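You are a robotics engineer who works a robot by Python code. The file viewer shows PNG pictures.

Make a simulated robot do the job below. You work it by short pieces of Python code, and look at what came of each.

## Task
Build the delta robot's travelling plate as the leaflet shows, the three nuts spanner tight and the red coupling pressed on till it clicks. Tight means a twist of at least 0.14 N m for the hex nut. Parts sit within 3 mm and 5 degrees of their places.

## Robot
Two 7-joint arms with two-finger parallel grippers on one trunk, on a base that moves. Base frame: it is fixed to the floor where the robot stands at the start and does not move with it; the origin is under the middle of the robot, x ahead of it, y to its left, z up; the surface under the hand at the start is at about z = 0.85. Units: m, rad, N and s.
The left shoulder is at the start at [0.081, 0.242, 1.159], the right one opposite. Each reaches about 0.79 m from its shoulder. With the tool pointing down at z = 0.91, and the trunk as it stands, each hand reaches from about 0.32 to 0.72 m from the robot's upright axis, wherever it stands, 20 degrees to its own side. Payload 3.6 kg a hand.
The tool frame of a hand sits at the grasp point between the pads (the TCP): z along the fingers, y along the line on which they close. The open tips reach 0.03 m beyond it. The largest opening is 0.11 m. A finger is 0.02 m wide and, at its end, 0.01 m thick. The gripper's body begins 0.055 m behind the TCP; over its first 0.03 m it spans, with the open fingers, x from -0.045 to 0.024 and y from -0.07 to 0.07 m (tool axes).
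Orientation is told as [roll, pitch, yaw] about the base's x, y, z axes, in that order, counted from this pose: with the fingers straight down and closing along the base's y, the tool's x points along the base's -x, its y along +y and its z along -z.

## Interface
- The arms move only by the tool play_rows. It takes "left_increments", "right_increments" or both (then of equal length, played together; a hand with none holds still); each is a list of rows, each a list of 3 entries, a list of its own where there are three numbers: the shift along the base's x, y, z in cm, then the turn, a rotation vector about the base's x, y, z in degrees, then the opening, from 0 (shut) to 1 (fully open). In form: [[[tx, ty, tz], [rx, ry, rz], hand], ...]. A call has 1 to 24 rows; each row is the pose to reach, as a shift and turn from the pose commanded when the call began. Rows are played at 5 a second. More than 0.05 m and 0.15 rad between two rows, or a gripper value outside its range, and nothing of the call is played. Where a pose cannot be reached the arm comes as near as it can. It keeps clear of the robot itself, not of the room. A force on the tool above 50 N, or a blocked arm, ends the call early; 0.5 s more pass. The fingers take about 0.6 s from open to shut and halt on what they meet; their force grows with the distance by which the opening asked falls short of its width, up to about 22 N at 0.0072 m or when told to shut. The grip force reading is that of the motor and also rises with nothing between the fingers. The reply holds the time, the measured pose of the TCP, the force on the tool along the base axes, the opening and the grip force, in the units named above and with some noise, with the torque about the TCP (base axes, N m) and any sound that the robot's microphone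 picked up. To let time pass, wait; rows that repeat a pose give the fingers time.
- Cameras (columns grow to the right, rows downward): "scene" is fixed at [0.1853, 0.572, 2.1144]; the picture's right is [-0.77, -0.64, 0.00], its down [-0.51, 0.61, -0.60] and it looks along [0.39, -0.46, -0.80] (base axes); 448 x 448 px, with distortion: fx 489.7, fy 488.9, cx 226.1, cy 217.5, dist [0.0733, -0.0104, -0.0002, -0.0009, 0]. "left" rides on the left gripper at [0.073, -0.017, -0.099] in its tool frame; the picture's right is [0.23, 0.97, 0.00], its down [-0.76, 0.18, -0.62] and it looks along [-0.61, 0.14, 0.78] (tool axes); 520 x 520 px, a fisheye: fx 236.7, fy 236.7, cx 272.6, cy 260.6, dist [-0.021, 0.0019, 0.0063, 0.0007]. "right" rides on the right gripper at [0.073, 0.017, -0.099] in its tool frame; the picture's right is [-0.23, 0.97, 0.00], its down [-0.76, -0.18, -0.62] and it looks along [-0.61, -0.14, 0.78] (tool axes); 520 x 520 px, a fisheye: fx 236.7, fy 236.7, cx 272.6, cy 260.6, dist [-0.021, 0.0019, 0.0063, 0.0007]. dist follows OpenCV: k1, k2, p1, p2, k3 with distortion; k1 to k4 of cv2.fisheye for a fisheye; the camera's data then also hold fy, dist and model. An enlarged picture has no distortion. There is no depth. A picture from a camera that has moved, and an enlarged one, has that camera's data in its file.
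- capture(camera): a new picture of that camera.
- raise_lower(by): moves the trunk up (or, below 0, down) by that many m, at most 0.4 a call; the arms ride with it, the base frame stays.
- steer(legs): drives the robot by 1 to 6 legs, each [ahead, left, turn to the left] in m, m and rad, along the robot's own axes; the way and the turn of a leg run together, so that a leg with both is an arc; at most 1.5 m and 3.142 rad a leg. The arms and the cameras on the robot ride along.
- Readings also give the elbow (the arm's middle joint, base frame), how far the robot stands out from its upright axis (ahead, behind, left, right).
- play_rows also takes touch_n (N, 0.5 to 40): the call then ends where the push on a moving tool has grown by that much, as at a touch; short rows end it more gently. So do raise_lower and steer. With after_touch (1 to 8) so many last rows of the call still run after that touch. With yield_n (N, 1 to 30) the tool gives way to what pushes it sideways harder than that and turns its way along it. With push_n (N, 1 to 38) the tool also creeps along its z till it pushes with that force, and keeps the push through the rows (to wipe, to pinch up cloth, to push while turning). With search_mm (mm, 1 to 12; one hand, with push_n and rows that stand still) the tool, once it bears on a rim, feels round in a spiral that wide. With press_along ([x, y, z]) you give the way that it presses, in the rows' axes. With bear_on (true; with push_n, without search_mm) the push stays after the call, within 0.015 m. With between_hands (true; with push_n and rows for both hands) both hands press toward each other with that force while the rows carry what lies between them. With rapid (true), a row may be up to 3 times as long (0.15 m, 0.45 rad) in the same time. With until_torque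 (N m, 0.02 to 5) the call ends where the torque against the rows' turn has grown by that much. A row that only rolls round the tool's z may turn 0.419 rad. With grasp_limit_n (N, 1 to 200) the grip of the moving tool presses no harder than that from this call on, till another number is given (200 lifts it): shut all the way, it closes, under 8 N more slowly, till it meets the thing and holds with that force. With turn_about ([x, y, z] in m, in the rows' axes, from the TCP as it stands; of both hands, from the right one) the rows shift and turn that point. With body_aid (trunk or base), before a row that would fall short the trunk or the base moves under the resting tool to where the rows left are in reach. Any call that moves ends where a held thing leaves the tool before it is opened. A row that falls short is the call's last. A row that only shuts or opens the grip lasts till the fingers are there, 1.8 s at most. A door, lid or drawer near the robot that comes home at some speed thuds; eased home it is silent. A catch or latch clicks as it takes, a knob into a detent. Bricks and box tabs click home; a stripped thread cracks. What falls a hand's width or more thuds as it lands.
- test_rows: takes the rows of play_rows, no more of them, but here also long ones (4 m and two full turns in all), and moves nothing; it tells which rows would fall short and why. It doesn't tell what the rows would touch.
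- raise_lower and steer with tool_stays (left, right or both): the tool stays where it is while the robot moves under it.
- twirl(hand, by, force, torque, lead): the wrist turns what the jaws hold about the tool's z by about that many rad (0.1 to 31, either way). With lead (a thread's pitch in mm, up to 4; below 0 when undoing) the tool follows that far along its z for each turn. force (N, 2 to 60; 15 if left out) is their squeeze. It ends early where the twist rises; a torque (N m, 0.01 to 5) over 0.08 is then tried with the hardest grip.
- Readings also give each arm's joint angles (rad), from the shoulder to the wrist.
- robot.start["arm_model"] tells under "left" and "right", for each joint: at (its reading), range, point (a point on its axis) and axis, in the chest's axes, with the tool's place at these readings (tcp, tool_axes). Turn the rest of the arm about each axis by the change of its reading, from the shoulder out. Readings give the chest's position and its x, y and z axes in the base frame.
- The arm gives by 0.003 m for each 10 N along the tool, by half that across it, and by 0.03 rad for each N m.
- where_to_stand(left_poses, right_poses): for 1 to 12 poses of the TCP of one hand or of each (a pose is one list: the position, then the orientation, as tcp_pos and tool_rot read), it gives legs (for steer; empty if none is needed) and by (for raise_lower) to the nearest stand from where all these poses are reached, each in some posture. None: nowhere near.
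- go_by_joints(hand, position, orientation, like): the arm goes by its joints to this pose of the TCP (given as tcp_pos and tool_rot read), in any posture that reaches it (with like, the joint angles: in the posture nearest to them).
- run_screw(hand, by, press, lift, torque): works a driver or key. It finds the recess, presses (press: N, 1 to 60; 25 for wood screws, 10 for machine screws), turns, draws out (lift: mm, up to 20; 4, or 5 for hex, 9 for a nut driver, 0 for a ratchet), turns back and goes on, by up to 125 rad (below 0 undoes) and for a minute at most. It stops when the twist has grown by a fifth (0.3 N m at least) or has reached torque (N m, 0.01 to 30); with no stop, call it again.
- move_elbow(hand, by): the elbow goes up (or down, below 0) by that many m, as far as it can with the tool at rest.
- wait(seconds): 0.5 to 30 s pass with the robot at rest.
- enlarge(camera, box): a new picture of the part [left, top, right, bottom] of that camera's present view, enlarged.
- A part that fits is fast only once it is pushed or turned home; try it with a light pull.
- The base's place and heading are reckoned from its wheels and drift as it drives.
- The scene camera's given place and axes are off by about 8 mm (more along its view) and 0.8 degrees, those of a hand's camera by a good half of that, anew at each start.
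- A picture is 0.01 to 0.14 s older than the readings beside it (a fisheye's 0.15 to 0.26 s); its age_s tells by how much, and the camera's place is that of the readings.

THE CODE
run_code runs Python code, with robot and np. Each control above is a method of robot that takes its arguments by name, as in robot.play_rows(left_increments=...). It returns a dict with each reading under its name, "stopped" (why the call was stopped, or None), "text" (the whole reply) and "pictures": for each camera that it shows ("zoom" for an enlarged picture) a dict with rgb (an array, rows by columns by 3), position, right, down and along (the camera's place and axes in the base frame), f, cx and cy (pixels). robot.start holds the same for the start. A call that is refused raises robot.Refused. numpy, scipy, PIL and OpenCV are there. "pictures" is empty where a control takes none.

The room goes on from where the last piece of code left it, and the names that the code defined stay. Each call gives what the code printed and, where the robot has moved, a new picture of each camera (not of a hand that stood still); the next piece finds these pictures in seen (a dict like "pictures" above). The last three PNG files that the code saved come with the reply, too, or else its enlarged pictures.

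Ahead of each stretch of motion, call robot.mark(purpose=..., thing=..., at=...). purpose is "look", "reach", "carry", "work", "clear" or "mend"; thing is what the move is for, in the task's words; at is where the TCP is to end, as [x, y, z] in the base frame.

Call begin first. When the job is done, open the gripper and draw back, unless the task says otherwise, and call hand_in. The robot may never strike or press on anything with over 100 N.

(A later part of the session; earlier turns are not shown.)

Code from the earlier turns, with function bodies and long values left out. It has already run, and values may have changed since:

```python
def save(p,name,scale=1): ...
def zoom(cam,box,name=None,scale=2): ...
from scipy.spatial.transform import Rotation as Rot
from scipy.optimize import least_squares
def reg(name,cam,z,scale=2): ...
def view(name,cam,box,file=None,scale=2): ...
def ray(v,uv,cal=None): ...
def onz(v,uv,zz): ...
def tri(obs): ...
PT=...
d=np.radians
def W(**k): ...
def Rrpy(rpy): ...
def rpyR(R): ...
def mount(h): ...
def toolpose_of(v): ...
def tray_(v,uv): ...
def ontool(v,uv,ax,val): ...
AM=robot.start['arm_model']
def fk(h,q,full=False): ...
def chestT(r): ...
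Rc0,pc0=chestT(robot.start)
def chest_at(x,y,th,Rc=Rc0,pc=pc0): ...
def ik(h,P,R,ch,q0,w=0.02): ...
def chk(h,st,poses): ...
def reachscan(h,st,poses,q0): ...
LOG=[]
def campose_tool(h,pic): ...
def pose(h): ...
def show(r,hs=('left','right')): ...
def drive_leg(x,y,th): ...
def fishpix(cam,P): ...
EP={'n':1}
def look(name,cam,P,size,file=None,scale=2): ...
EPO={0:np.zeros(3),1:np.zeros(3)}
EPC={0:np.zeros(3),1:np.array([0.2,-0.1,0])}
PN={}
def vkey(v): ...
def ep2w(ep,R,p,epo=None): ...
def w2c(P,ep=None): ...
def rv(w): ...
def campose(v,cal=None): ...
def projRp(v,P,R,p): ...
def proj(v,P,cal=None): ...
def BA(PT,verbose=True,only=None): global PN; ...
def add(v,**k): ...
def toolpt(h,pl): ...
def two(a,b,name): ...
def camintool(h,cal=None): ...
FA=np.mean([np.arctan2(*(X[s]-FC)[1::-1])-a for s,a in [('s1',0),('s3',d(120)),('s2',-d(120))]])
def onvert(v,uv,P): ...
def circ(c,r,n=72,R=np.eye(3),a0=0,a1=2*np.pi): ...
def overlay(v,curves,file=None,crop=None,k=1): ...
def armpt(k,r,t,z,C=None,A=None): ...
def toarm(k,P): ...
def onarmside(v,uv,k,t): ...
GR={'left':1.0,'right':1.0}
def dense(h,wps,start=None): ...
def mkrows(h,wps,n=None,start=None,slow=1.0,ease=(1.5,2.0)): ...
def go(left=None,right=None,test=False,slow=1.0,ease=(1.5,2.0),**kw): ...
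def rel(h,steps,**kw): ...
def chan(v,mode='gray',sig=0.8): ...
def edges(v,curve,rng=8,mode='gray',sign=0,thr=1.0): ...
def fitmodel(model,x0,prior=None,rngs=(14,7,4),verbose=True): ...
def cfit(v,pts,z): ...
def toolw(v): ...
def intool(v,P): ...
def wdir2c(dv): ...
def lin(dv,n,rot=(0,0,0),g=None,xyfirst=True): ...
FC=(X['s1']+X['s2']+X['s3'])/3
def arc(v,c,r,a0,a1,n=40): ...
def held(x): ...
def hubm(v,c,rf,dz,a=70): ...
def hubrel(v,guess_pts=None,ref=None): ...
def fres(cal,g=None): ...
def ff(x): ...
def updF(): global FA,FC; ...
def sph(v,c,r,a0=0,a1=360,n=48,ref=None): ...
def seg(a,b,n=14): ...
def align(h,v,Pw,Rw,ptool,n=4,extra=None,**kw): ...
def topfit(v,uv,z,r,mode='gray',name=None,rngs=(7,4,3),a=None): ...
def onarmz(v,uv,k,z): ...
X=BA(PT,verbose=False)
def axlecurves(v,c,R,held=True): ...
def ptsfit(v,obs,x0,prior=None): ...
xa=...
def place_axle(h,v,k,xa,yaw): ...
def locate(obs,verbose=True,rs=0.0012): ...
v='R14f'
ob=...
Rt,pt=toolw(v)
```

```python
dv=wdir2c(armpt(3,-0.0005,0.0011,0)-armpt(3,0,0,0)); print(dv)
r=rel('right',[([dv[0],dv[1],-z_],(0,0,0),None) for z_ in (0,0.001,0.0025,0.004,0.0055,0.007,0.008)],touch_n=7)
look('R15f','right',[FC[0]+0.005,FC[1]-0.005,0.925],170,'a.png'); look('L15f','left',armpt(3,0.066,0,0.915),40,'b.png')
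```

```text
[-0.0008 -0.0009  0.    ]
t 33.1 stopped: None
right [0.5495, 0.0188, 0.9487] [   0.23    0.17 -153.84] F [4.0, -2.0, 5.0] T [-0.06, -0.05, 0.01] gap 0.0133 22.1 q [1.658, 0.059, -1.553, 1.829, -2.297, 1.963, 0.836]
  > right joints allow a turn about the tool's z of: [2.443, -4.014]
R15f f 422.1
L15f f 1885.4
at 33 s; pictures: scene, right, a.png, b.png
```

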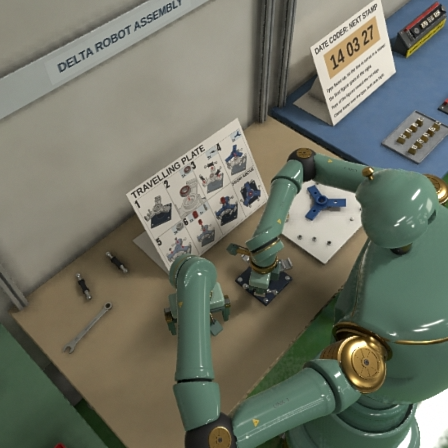

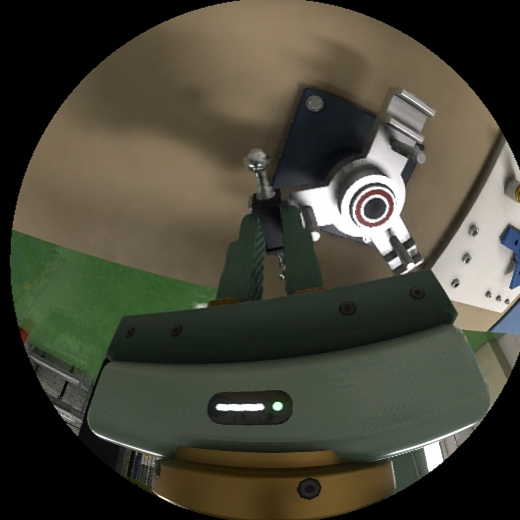

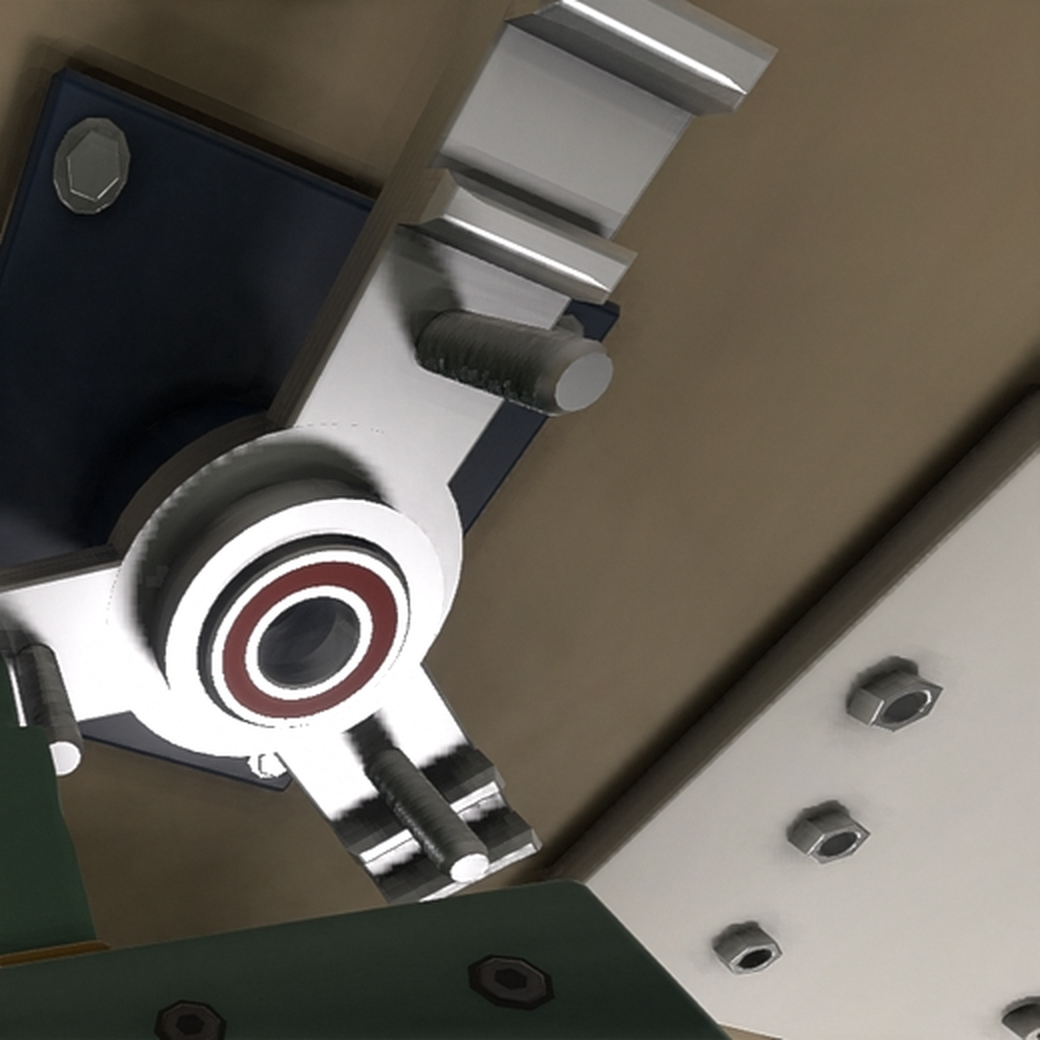

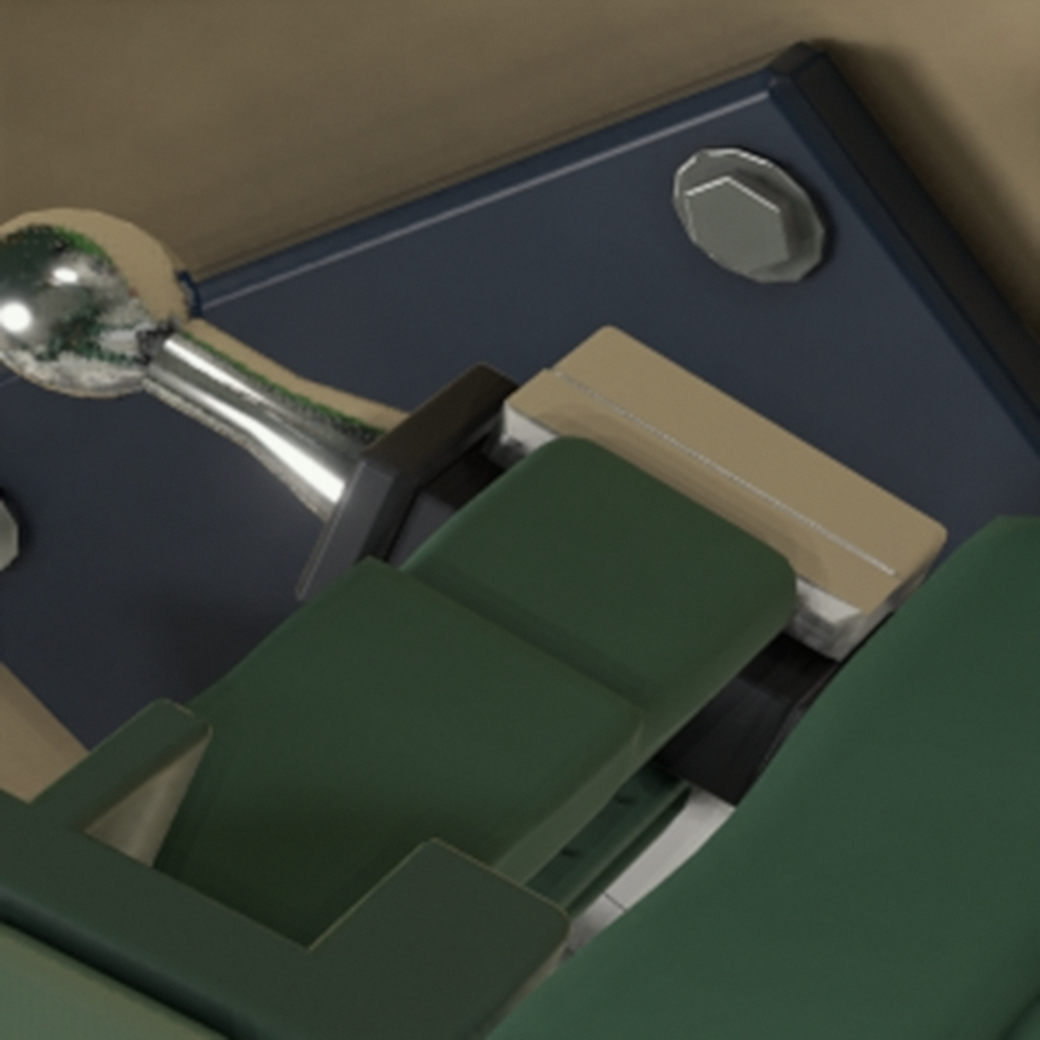

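```python
print('leaflet top left',onz('Sall',(250,389),1.08),'top right',onz('Sall',(474,234),1.08))
p_,d_=ray('Sall',(250,389)); 
for zz in (1.02,1.04,1.06): print(zz,onz('Sall',(250,389),zz),onz('Sall',(474,234),zz))
print(onz('Sl',(576,8),0.85),onz('Sl',(872,291),0.85))
A2w=[onz('Sl',uv,0.8585) for uv in [(393,106),(524,233)]]; A1w=[onz('Sl',uv,0.8585) for uv in [(171,265),(253,428)]]; print(A2w,A1w)
qL=np.array(LOG[0]['left_joint angles'])
for st in [(0.21,0.1,-40),(0.21,0.15,-45),(0.21,0.2,-50),(0.22,0.15,-35),(0.22,0.2,-40)]:
    print(st)
    for o in reachscan('left',st,[[0.8,0.25,1.05,0,0,-20],[0.953,0.195,0.89,0,0,-5],[0.75,0.2,1.05,0,0,-30],[0.542,-0.093,0.947,0,0,-33],[0.75,0.2,1.05,0,0,-30],[0.969,0.31,0.89,0,0,-18],[0.644,-0.042,0.947,0,0,-93]],qL): print('   ',o)
```

```text
leaflet top left [0.961  0.0957 1.08  ] top right [ 0.919  -0.3356  1.08  ]
1.02 [1.0058 0.068  1.02  ] [ 0.9613 -0.3882  1.02  ]
1.04 [0.9909 0.0773 1.04  ] [ 0.9472 -0.3707  1.04  ]
1.06 [0.9759 0.0865 1.06  ] [ 0.9331 -0.3531  1.06  ]
[0.9787 0.1065 0.85  ] [0.79   0.1266 0.85  ]
[array([0.9963, 0.1903, 0.8585]), array([0.9111, 0.1978, 0.8585])] [array([1.0088, 0.2962, 0.8585]), array([0.9285, 0.3232, 0.8585])]
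(0.21, 0.1, -40)
    (0.0, [2.21, 1.65, -1.74, 1.96, 2.54, -2.37, 1.56], [0.63, 0.47, 1.16])
    (0.2, [1.86, 1.15, -2.03, 1.17, 2.2, -1.5, 1.02], [0.72, 0.35, 1.16])
    (0.1, [2.36, 1.59, -1.89, 2.16, 2.58, -2.31, 1.61], [0.64, 0.46, 1.16])
    (0.1, [2.03, 0.4, -1.94, 2.11, 2.09, -1.45, 2.18], [0.71, 0.12, 1.23])
    (0.1, [2.5, 1.59, -2.02, 2.16, 2.58, -2.31, 1.61], [0.65, 0.46, 1.16])
    (0.0, [2.08, 1.24, -2.42, 1.01, 2.37, -1.41, 0.44], [0.7, 0.38, 1.18])
    (0.0, [2.21, 0.65, -2.21, 2.09, 2.11, -1.3, 0.72], [0.72, 0.21, 1.26])
(0.21, 0.15, -45)
    (0.1, [2.22, 1.67, -1.73, 2.01, 2.56, -2.39, 1.69], [0.66, 0.49, 1.15])
    (0.2, [1.9, 1.19, -2.09, 1.22, 2.19, -1.48, 1.11], [0.73, 0.36, 1.17])
    (0.1, [2.39, 1.59, -1.92, 2.18, 2.58, -2.3, 1.72], [0.67, 0.47, 1.16])
    (0.1, [2.03, 0.39, -1.95, 2.0, 2.13, -1.45, 2.17], [0.71, 0.12, 1.23])
    (0.1, [2.54, 1.59, -2.06, 2.18, 2.58, -2.31, 1.73], [0.68, 0.47, 1.16])
    (0.2, [2.16, 1.34, -2.43, 1.12, 2.28, -1.43, 0.58], [0.71, 0.41, 1.17])
    (0.1, [2.19, 0.64, -2.19, 2.02, 2.14, -1.33, 0.76], [0.73, 0.21, 1.26])
(0.21, 0.2, -50)
    (0.1, [2.23, 1.69, -1.74, 2.04, 2.58, -2.4, 1.8], [0.68, 0.5, 1.15])
    (0.0, [1.94, 1.23, -2.13, 1.24, 2.19, -1.48, 1.18], [0.75, 0.38, 1.17])
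    (0.1, [2.42, 1.58, -1.94, 2.19, 2.58, -2.29, 1.81], [0.7, 0.48, 1.16])
    (0.1, [2.02, 0.38, -1.96, 1.89, 2.16, -1.45, 2.15], [0.7, 0.13, 1.23])
    (0.1, [2.56, 1.58, -2.08, 2.19, 2.58, -2.3, 1.82], [0.7, 0.48, 1.16])
    (0.2, [2.27, 1.41, -2.49, 1.2, 2.22, -1.45, 0.69], [0.73, 0.44, 1.17])
    (0.0, [2.19, 0.61, -2.21, 1.93, 2.18, -1.31, 0.76], [0.73, 0.21, 1.26])
(0.22, 0.15, -35)
    (0.2, [2.13, 1.38, -1.74, 1.94, 2.47, -2.17, 1.59], [0.66, 0.5, 1.19])
    (0.0, [1.69, 0.92, -1.77, 1.08, 2.14, -1.61, 1.16], [0.73, 0.37, 1.14])
    (0.1, [2.16, 1.28, -1.77, 2.09, 2.49, -2.09, 1.61], [0.68, 0.48, 1.2])
    (0.0, [1.89, 0.18, -1.79, 1.83, 2.15, -1.61, 2.14], [0.69, 0.15, 1.2])
    (0.0, [2.2, 1.28, -1.82, 2.09, 2.48, -2.06, 1.6], [0.68, 0.48, 1.2])
    (0.0, [1.73, 1.1, -1.84, 1.04, 2.18, -1.58, 0.68], [0.71, 0.43, 1.15])
    (0.0, [1.85, 0.47, -1.77, 1.85, 2.13, -1.68, 0.86], [0.73, 0.23, 1.18])
(0.22, 0.2, -40)
    (0.0, [2.15, 1.39, -1.76, 1.97, 2.48, -2.17, 1.69], [0.69, 0.51, 1.19])
    (0.0, [1.71, 0.96, -1.8, 1.11, 2.14, -1.59, 1.23], [0.75, 0.39, 1.14])
    (0.1, [2.18, 1.27, -1.78, 2.1, 2.48, -2.07, 1.7], [0.71, 0.48, 1.2])
    (0.0, [1.88, 0.16, -1.79, 1.7, 2.17, -1.62, 2.12], [0.69, 0.15, 1.2])
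    (0.0, [2.22, 1.27, -1.83, 2.1, 2.48, -2.05, 1.69], [0.71, 0.48, 1.21])
    (0.2, [1.76, 1.17, -1.88, 1.13, 2.16, -1.56, 0.78], [0.73, 0.45, 1.15])
    (0.0, [1.86, 0.45, -1.78, 1.75, 2.15, -1.67, 0.86], [0.73, 0.23, 1.19])
at 33 s; pictures: none, as the robot has not moved
```

```python
Rt,pt,pts,axs=fk('right',AM['right']['at'],True); Pw=(Rc0@pts.T).T+pc0+np.array([0.0013,0.0015,0]); Aw=(Rc0@axs.T).T
def frame(a):
    a=a/np.linalg.norm(a); e=np.cross(a,[0,0,1.]); 
    if np.linalg.norm(e)<1e-3: e=np.array([1.,0,0])
    e/=np.linalg.norm(e); return np.array([e,np.cross(a,e),a]).T
a6=-Aw[5]; print(a6)
cur=[circ(Pw[5]+a6*s_,0.04,R=frame(a6)) for s_ in (0.0,0.02,0.04,0.06)]+[sph('Sh',Pw[5],0.065),np.array([Pw[3],Pw[5]])]
overlay('Sh',cur,'a.png')
view('Sw','scene',[150,235,250,335],'b.png')
```

```text
[ 0.133  -0.8556  0.5003]
at 33 s; pictures: a.png, b.png
```

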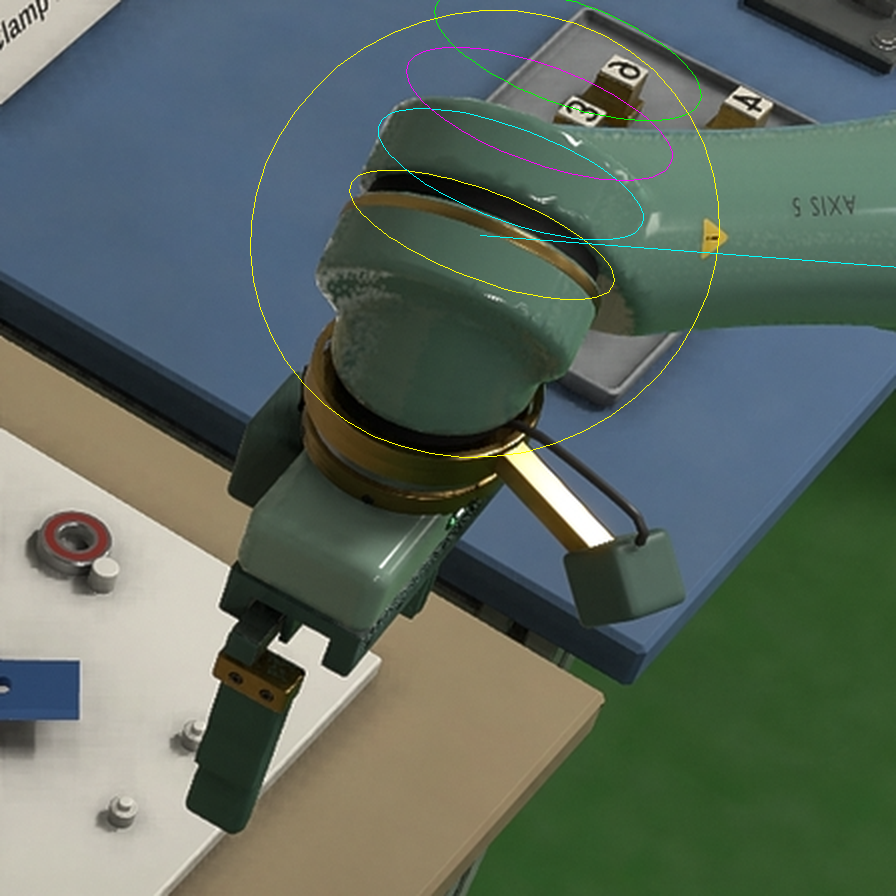

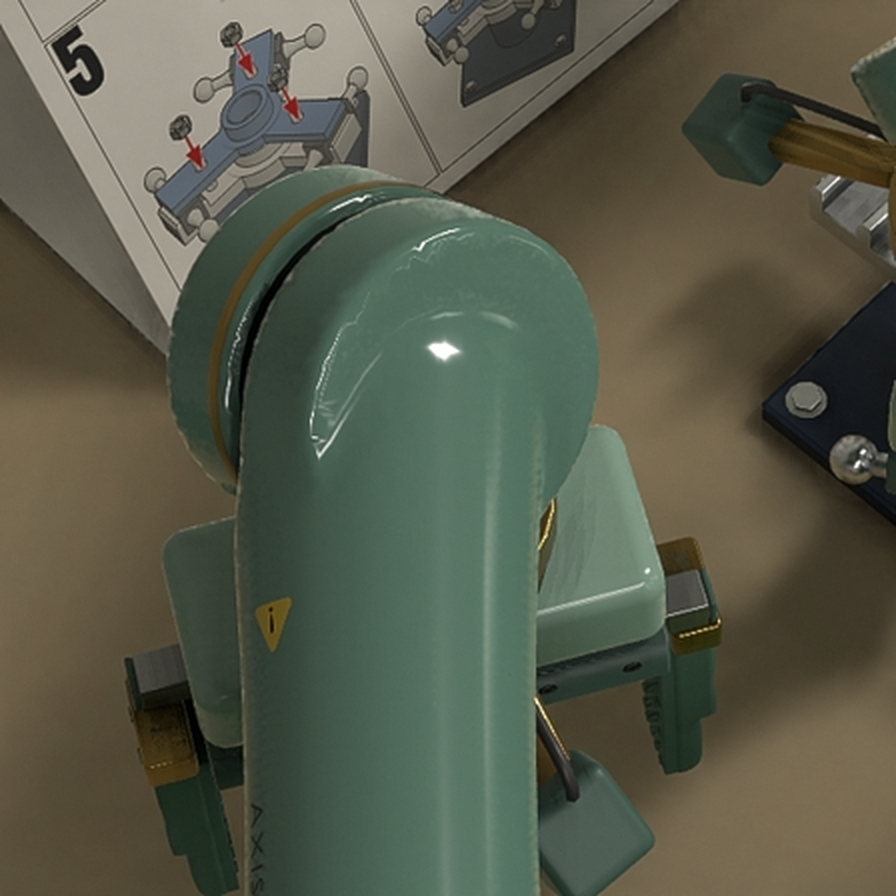

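```python
p0=pose('right')[1]
robot.mark(purpose='clear',thing='ball axle',at=[0.669,-0.322,1.08])
GR['right']=0.165
wR=[([p0[0],p0[1],0.985],[0,0,-153.8],0.165),([p0[0]+0.02,p0[1]-0.06,1.04],[0,0,-150],0.25),([0.669,-0.322,1.08],[0,0,-129],0.5)]
rows=[[[0,0,0],[0,0,0],0.165],[[0,0,0.5],[0,0,0],0.165]]+mkrows('right',wR)[1:]
for x in rows[:6]: print(np.round(x[0],1),np.round(x[1],1),round(x[2],3))
print(robot.test_rows(right_increments=rows)['text'])
```

```text
[0 0 0] [0 0 0] 0.165
[0.  0.  0.5] [0 0 0] 0.165
[ 0.1 -0.3  4.7] [0.  0.2 0.1] 0.17
[ 0.9 -2.9  7.3] [0.  0.2 1.7] 0.208
[ 2.  -6.   9.1] [0.  0.2 3.7] 0.25
[ 3.2 -9.4 10.2] [0.  0.2 6.1] 0.288
every row is in reach
at 33 s; pictures: scene
```

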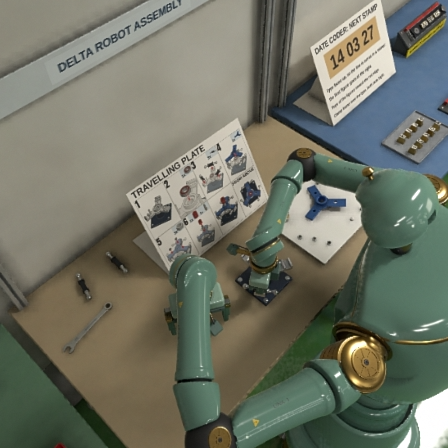

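```python
def leave(h,g,ups,wps,test=False,other=None,slow=1.0,**kw):
    """open to g, rise by the steps ups, and flow on along wps"""
    Rs,ps=pose(h); old=GR[h]; GR[h]=g
    rows=([[[0,0,0],[0,0,0],g]] if abs(old-g)>1e-6 else [])+[[[0,0,u_*100],[0,0,0],g] for u_ in ups]
    rest=mkrows(h,wps,start=(Rs,ps+[0,0,ups[-1]]),ease=(0.7,2.0),slow=slow)
    for x in rest: x[0][2]+=ups[-1]*100
    rows+=rest; a={h+'_increments':rows}
    if other:
        ho='left' if h=='right' else 'right'; a[ho+'_increments']=mkrows(ho,other,len(rows))
    if test: GR[h]=old; print(len(rows),robot.test_rows(**a)['text']); return
    r=robot.play_rows(**a,**kw)
    for k_ in a: GR[k_.split('_')[0]]=a[k_][-1][2]
    show(r,tuple(k_.split('_')[0] for k_ in a)); return r
GR['right']=0.0
r=leave('right',0.165,[0.004,0.014,0.032],[([p0[0],p0[1]-0.004,1.005],[0,0,-153.8],0.165),([p0[0]+0.03,p0[1]-0.08,1.05],[0,0,-148],0.25),([0.669,-0.322,1.08],[0,0,-129],0.5)])
look('S16','scene',[FC[0],FC[1],0.92],80,'a.png'); look('L16f','left',[FC[0]-0.02,FC[1]+0.02,0.92],70,'b.png')
```

```text
t 37.4 stopped: None
right [0.6676, -0.3214, 1.0759] [   0.      0.17 -129.09] F [-0.4, 0.9, 0.2] T [0.04, 0.02, 0.03] gap 0.0549 0.1 q [2.075, 1.119, -1.609, 2.03, -2.073, 2.161, -0.543]
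  > right joints allow a turn about the tool's z of: [4.014, -2.443]
S16 f 2744.2
L16f f 1005.2
at 37 s; pictures: scene, right, a.png, b.png
```

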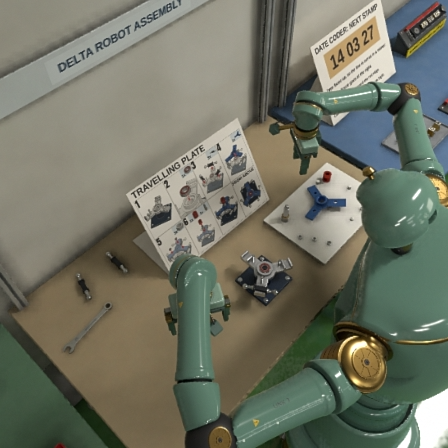

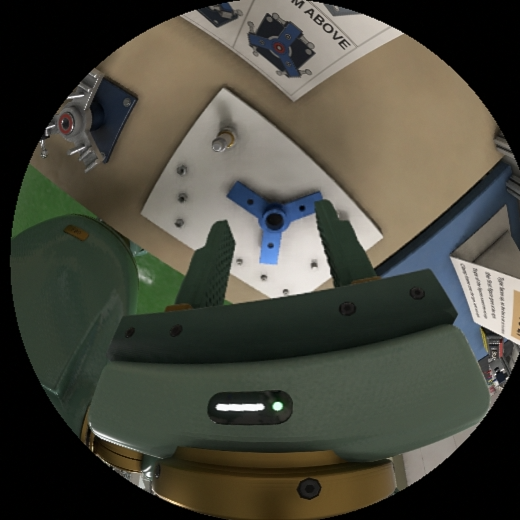

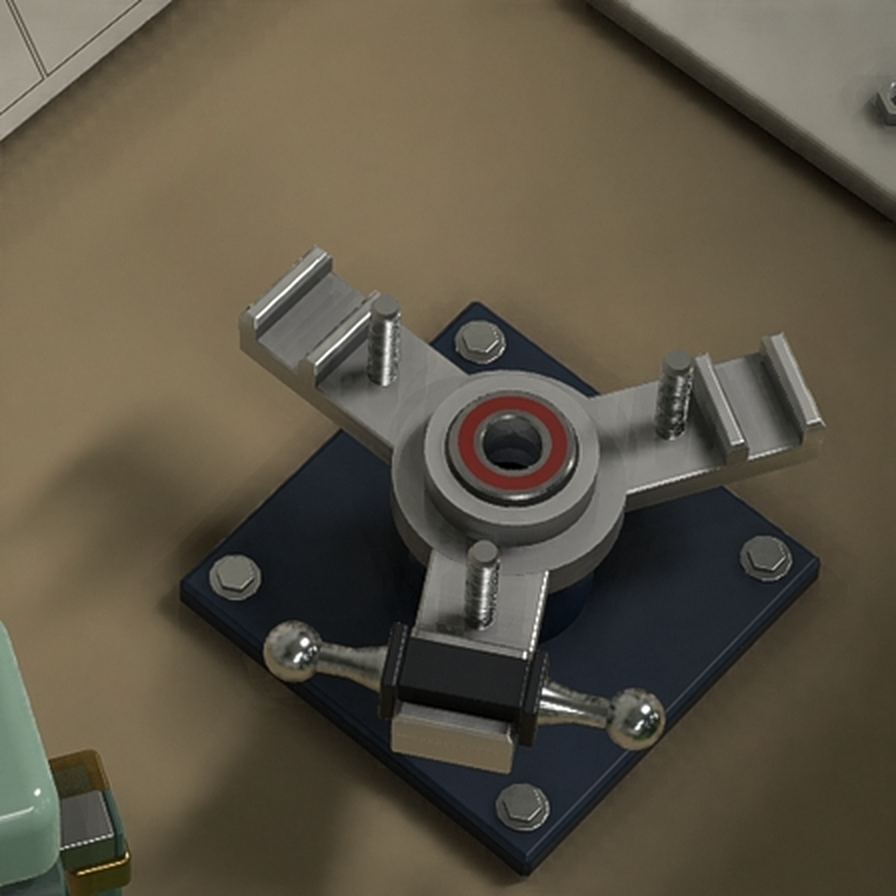

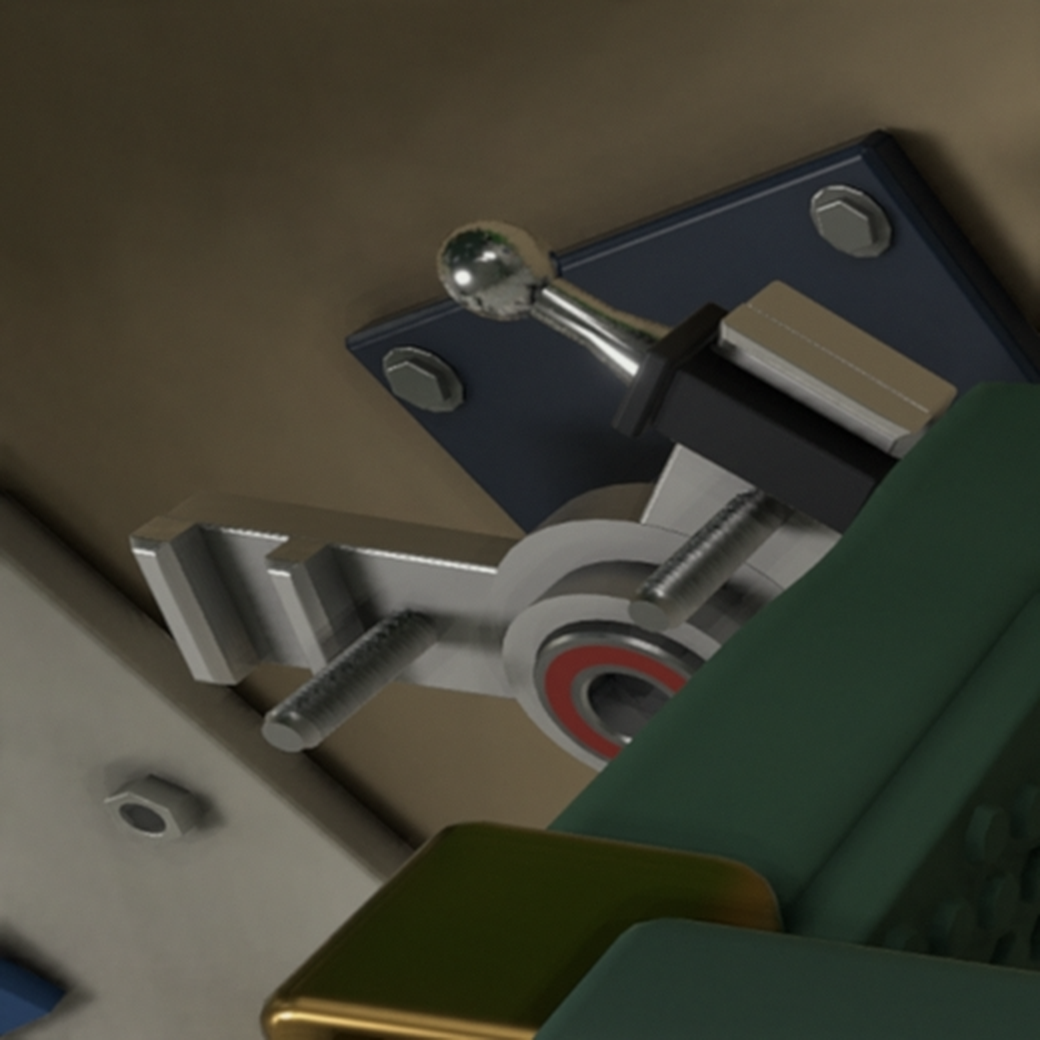

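```python
look('R16p','right',X['hubtop'],110,'a.png'); look('R16s','right',X['shaft']-[0,0,0.03],50,'b.png'); look('R16n','right',X['n2'],90,'c.png')
leg=drive_leg(0.22,0.17,d(-40)); print(leg)
robot.mark(purpose='reach',thing='ball axle',at=[0.953,0.194,0.891])
r=robot.steer(legs=[leg]); show(r); print(r['robot x, y, heading'])
EP['n']=2; EPC[2]=np.array([0.22,0.17,0]); Rz_=Rot.from_euler('z',EPO[1][2]).as_matrix(); EPO[2]=EPO[1].copy(); EPO[2][:2]+=(Rz_@(EPC[2]-EPC[1])-(EPC[2]-EPC[1]))[:2]
```

```text
R16p f 1032.8
R16s f 1653.5
R16n f 1003.0
[-0.04773462466694115, 0.2733709397850492, -0.8621317007977318]
t 40.3 stopped: None
left [0.7207, 0.1358, 1.0991] [ -0.17  -0.06 -82.74] F [-0.5, -0.3, 0.0] T [0.01, 0.0, 0.03] gap 0.1101 0.1 q [2.112, 1.082, -1.569, 2.058, 2.676, -2.22, 1.019]
right [0.3711, -0.3297, 1.0762] [  -0.06    0.   -176.87] F [0.2, 0.7, 0.3] T [0.01, -0.03, 0.03] gap 0.0549 0.0 q [2.075, 1.119, -1.609, 2.033, -2.075, 2.161, -0.539]
[0.2221, 0.1701, -0.659]
at 40 s; pictures: scene, right, left, a.png, b.png, c.png
```

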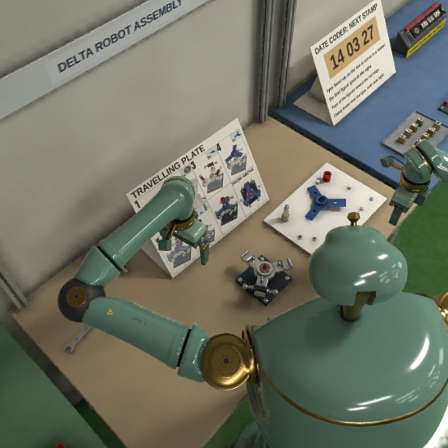

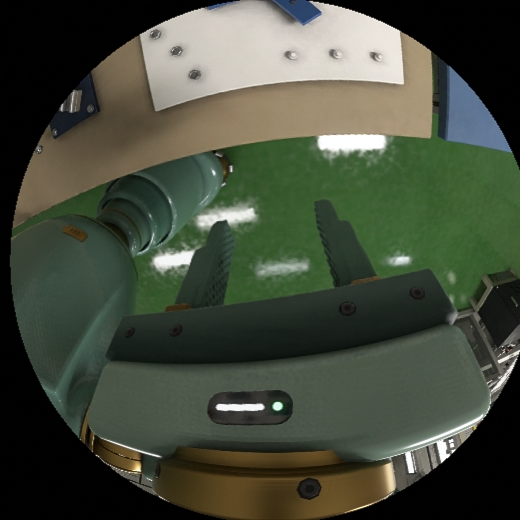

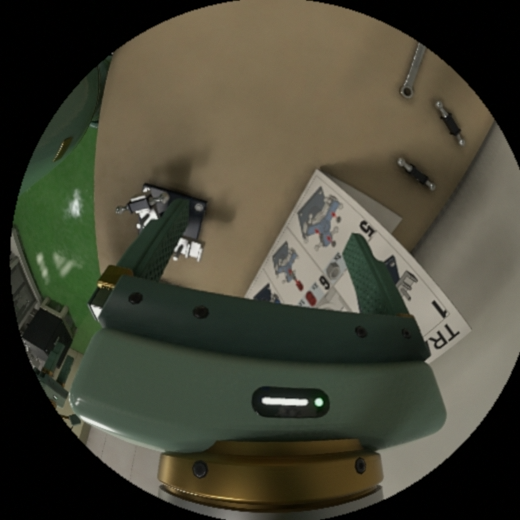

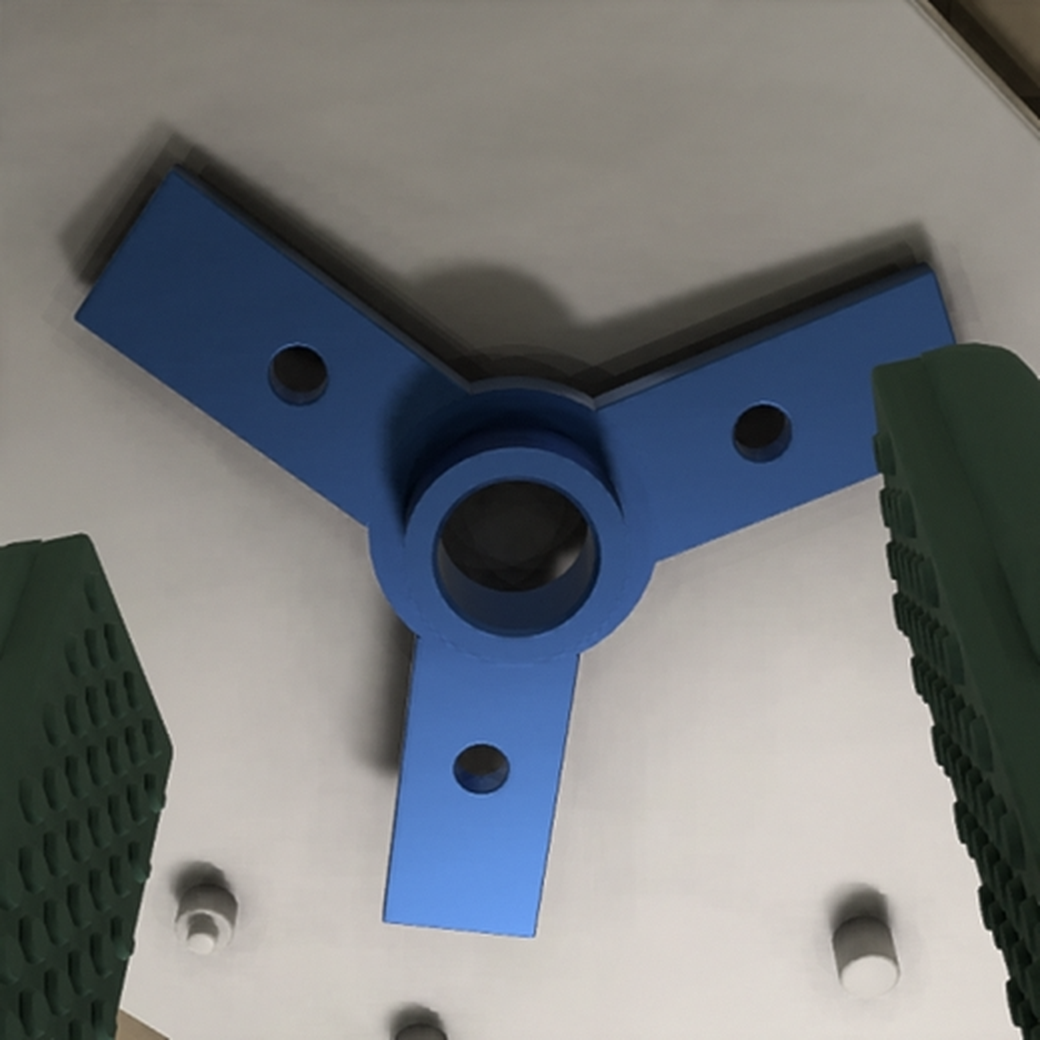

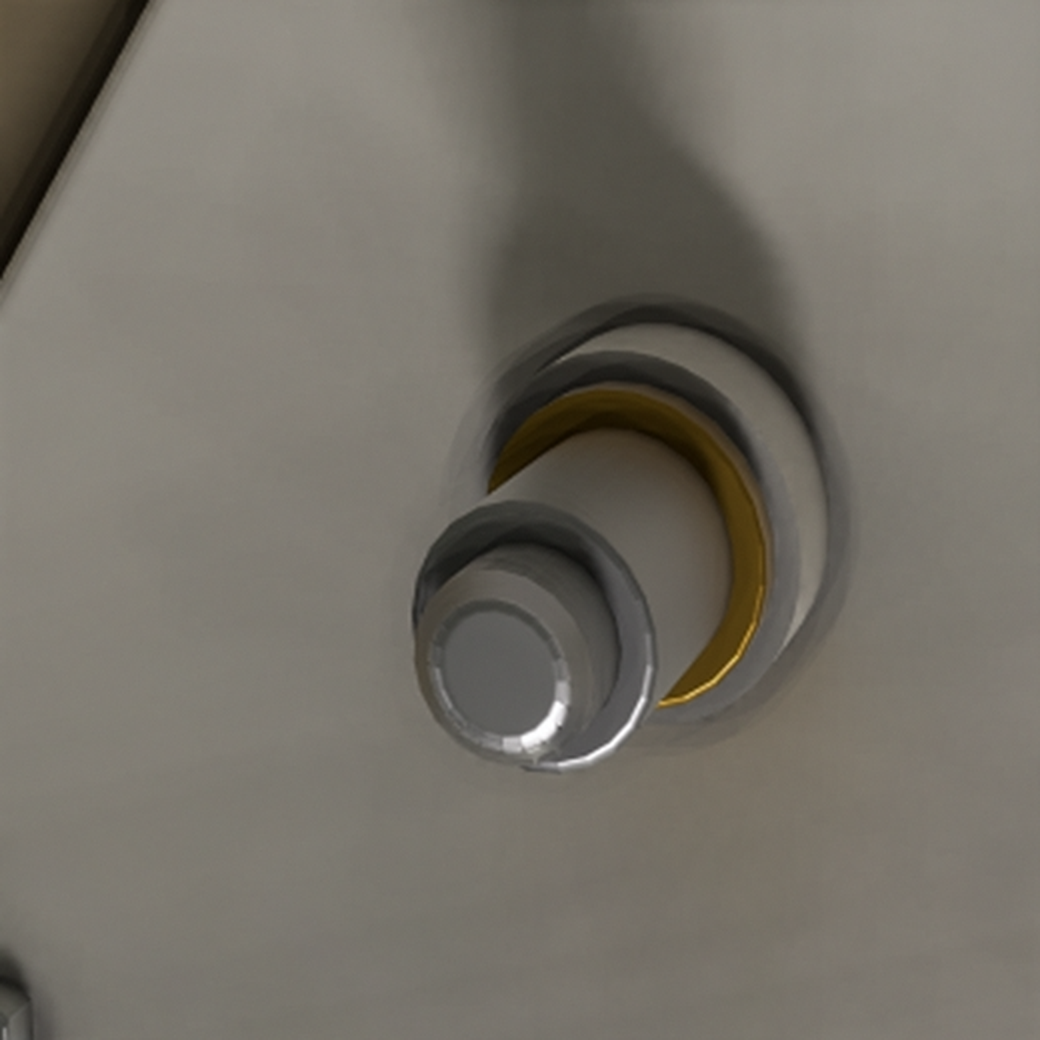

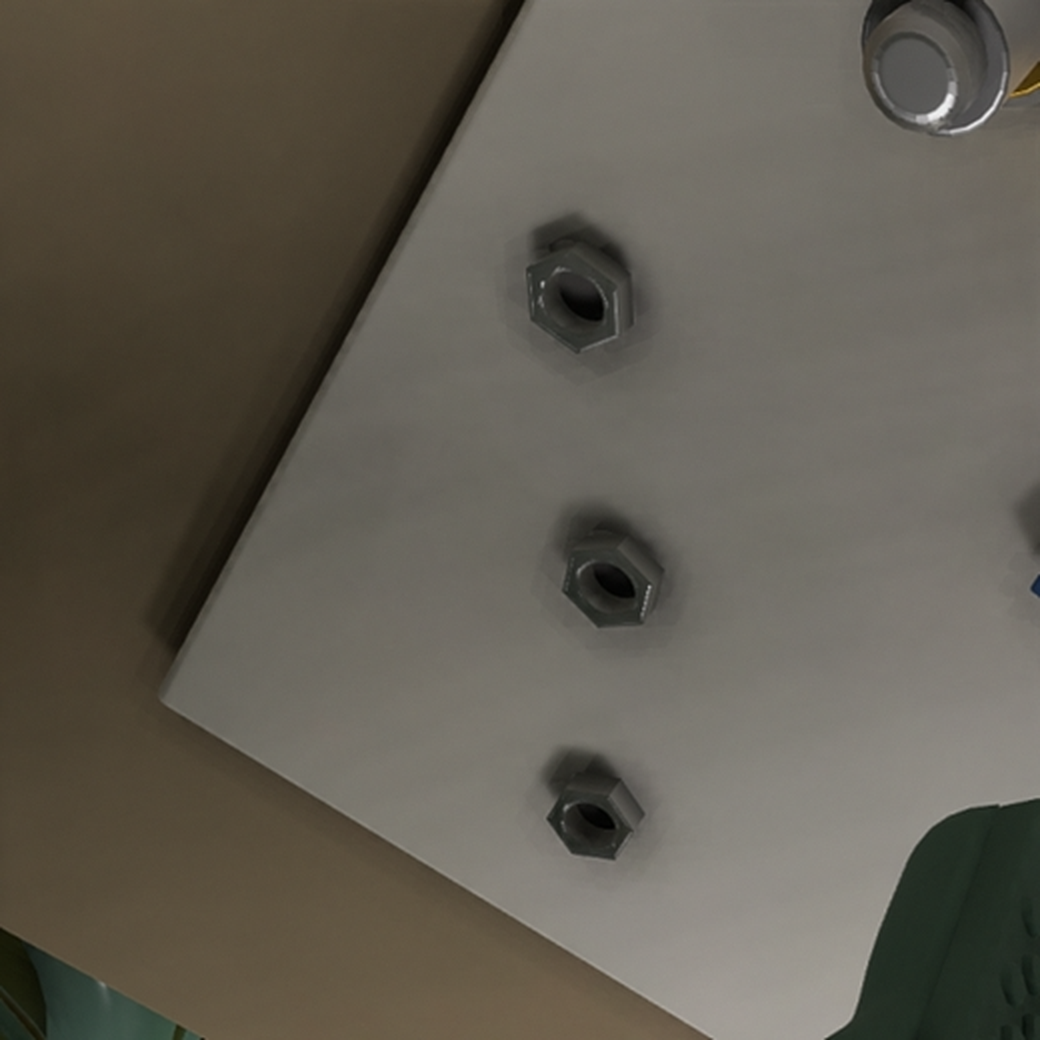

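```python
look('L17a','left',w2c([0.94,0.25,0.858]),84,'a.png'); look('L17f','left',w2c([0.6,-0.02,0.89]),100,'b.png'); look('L17l','left',w2c([0.9,0.115,0.97]),170,'c.png')
```

```text
L17a f 606.6
L17f f 908.1
L17l f 431.7
at 40 s; pictures: a.png, b.png, c.png
```

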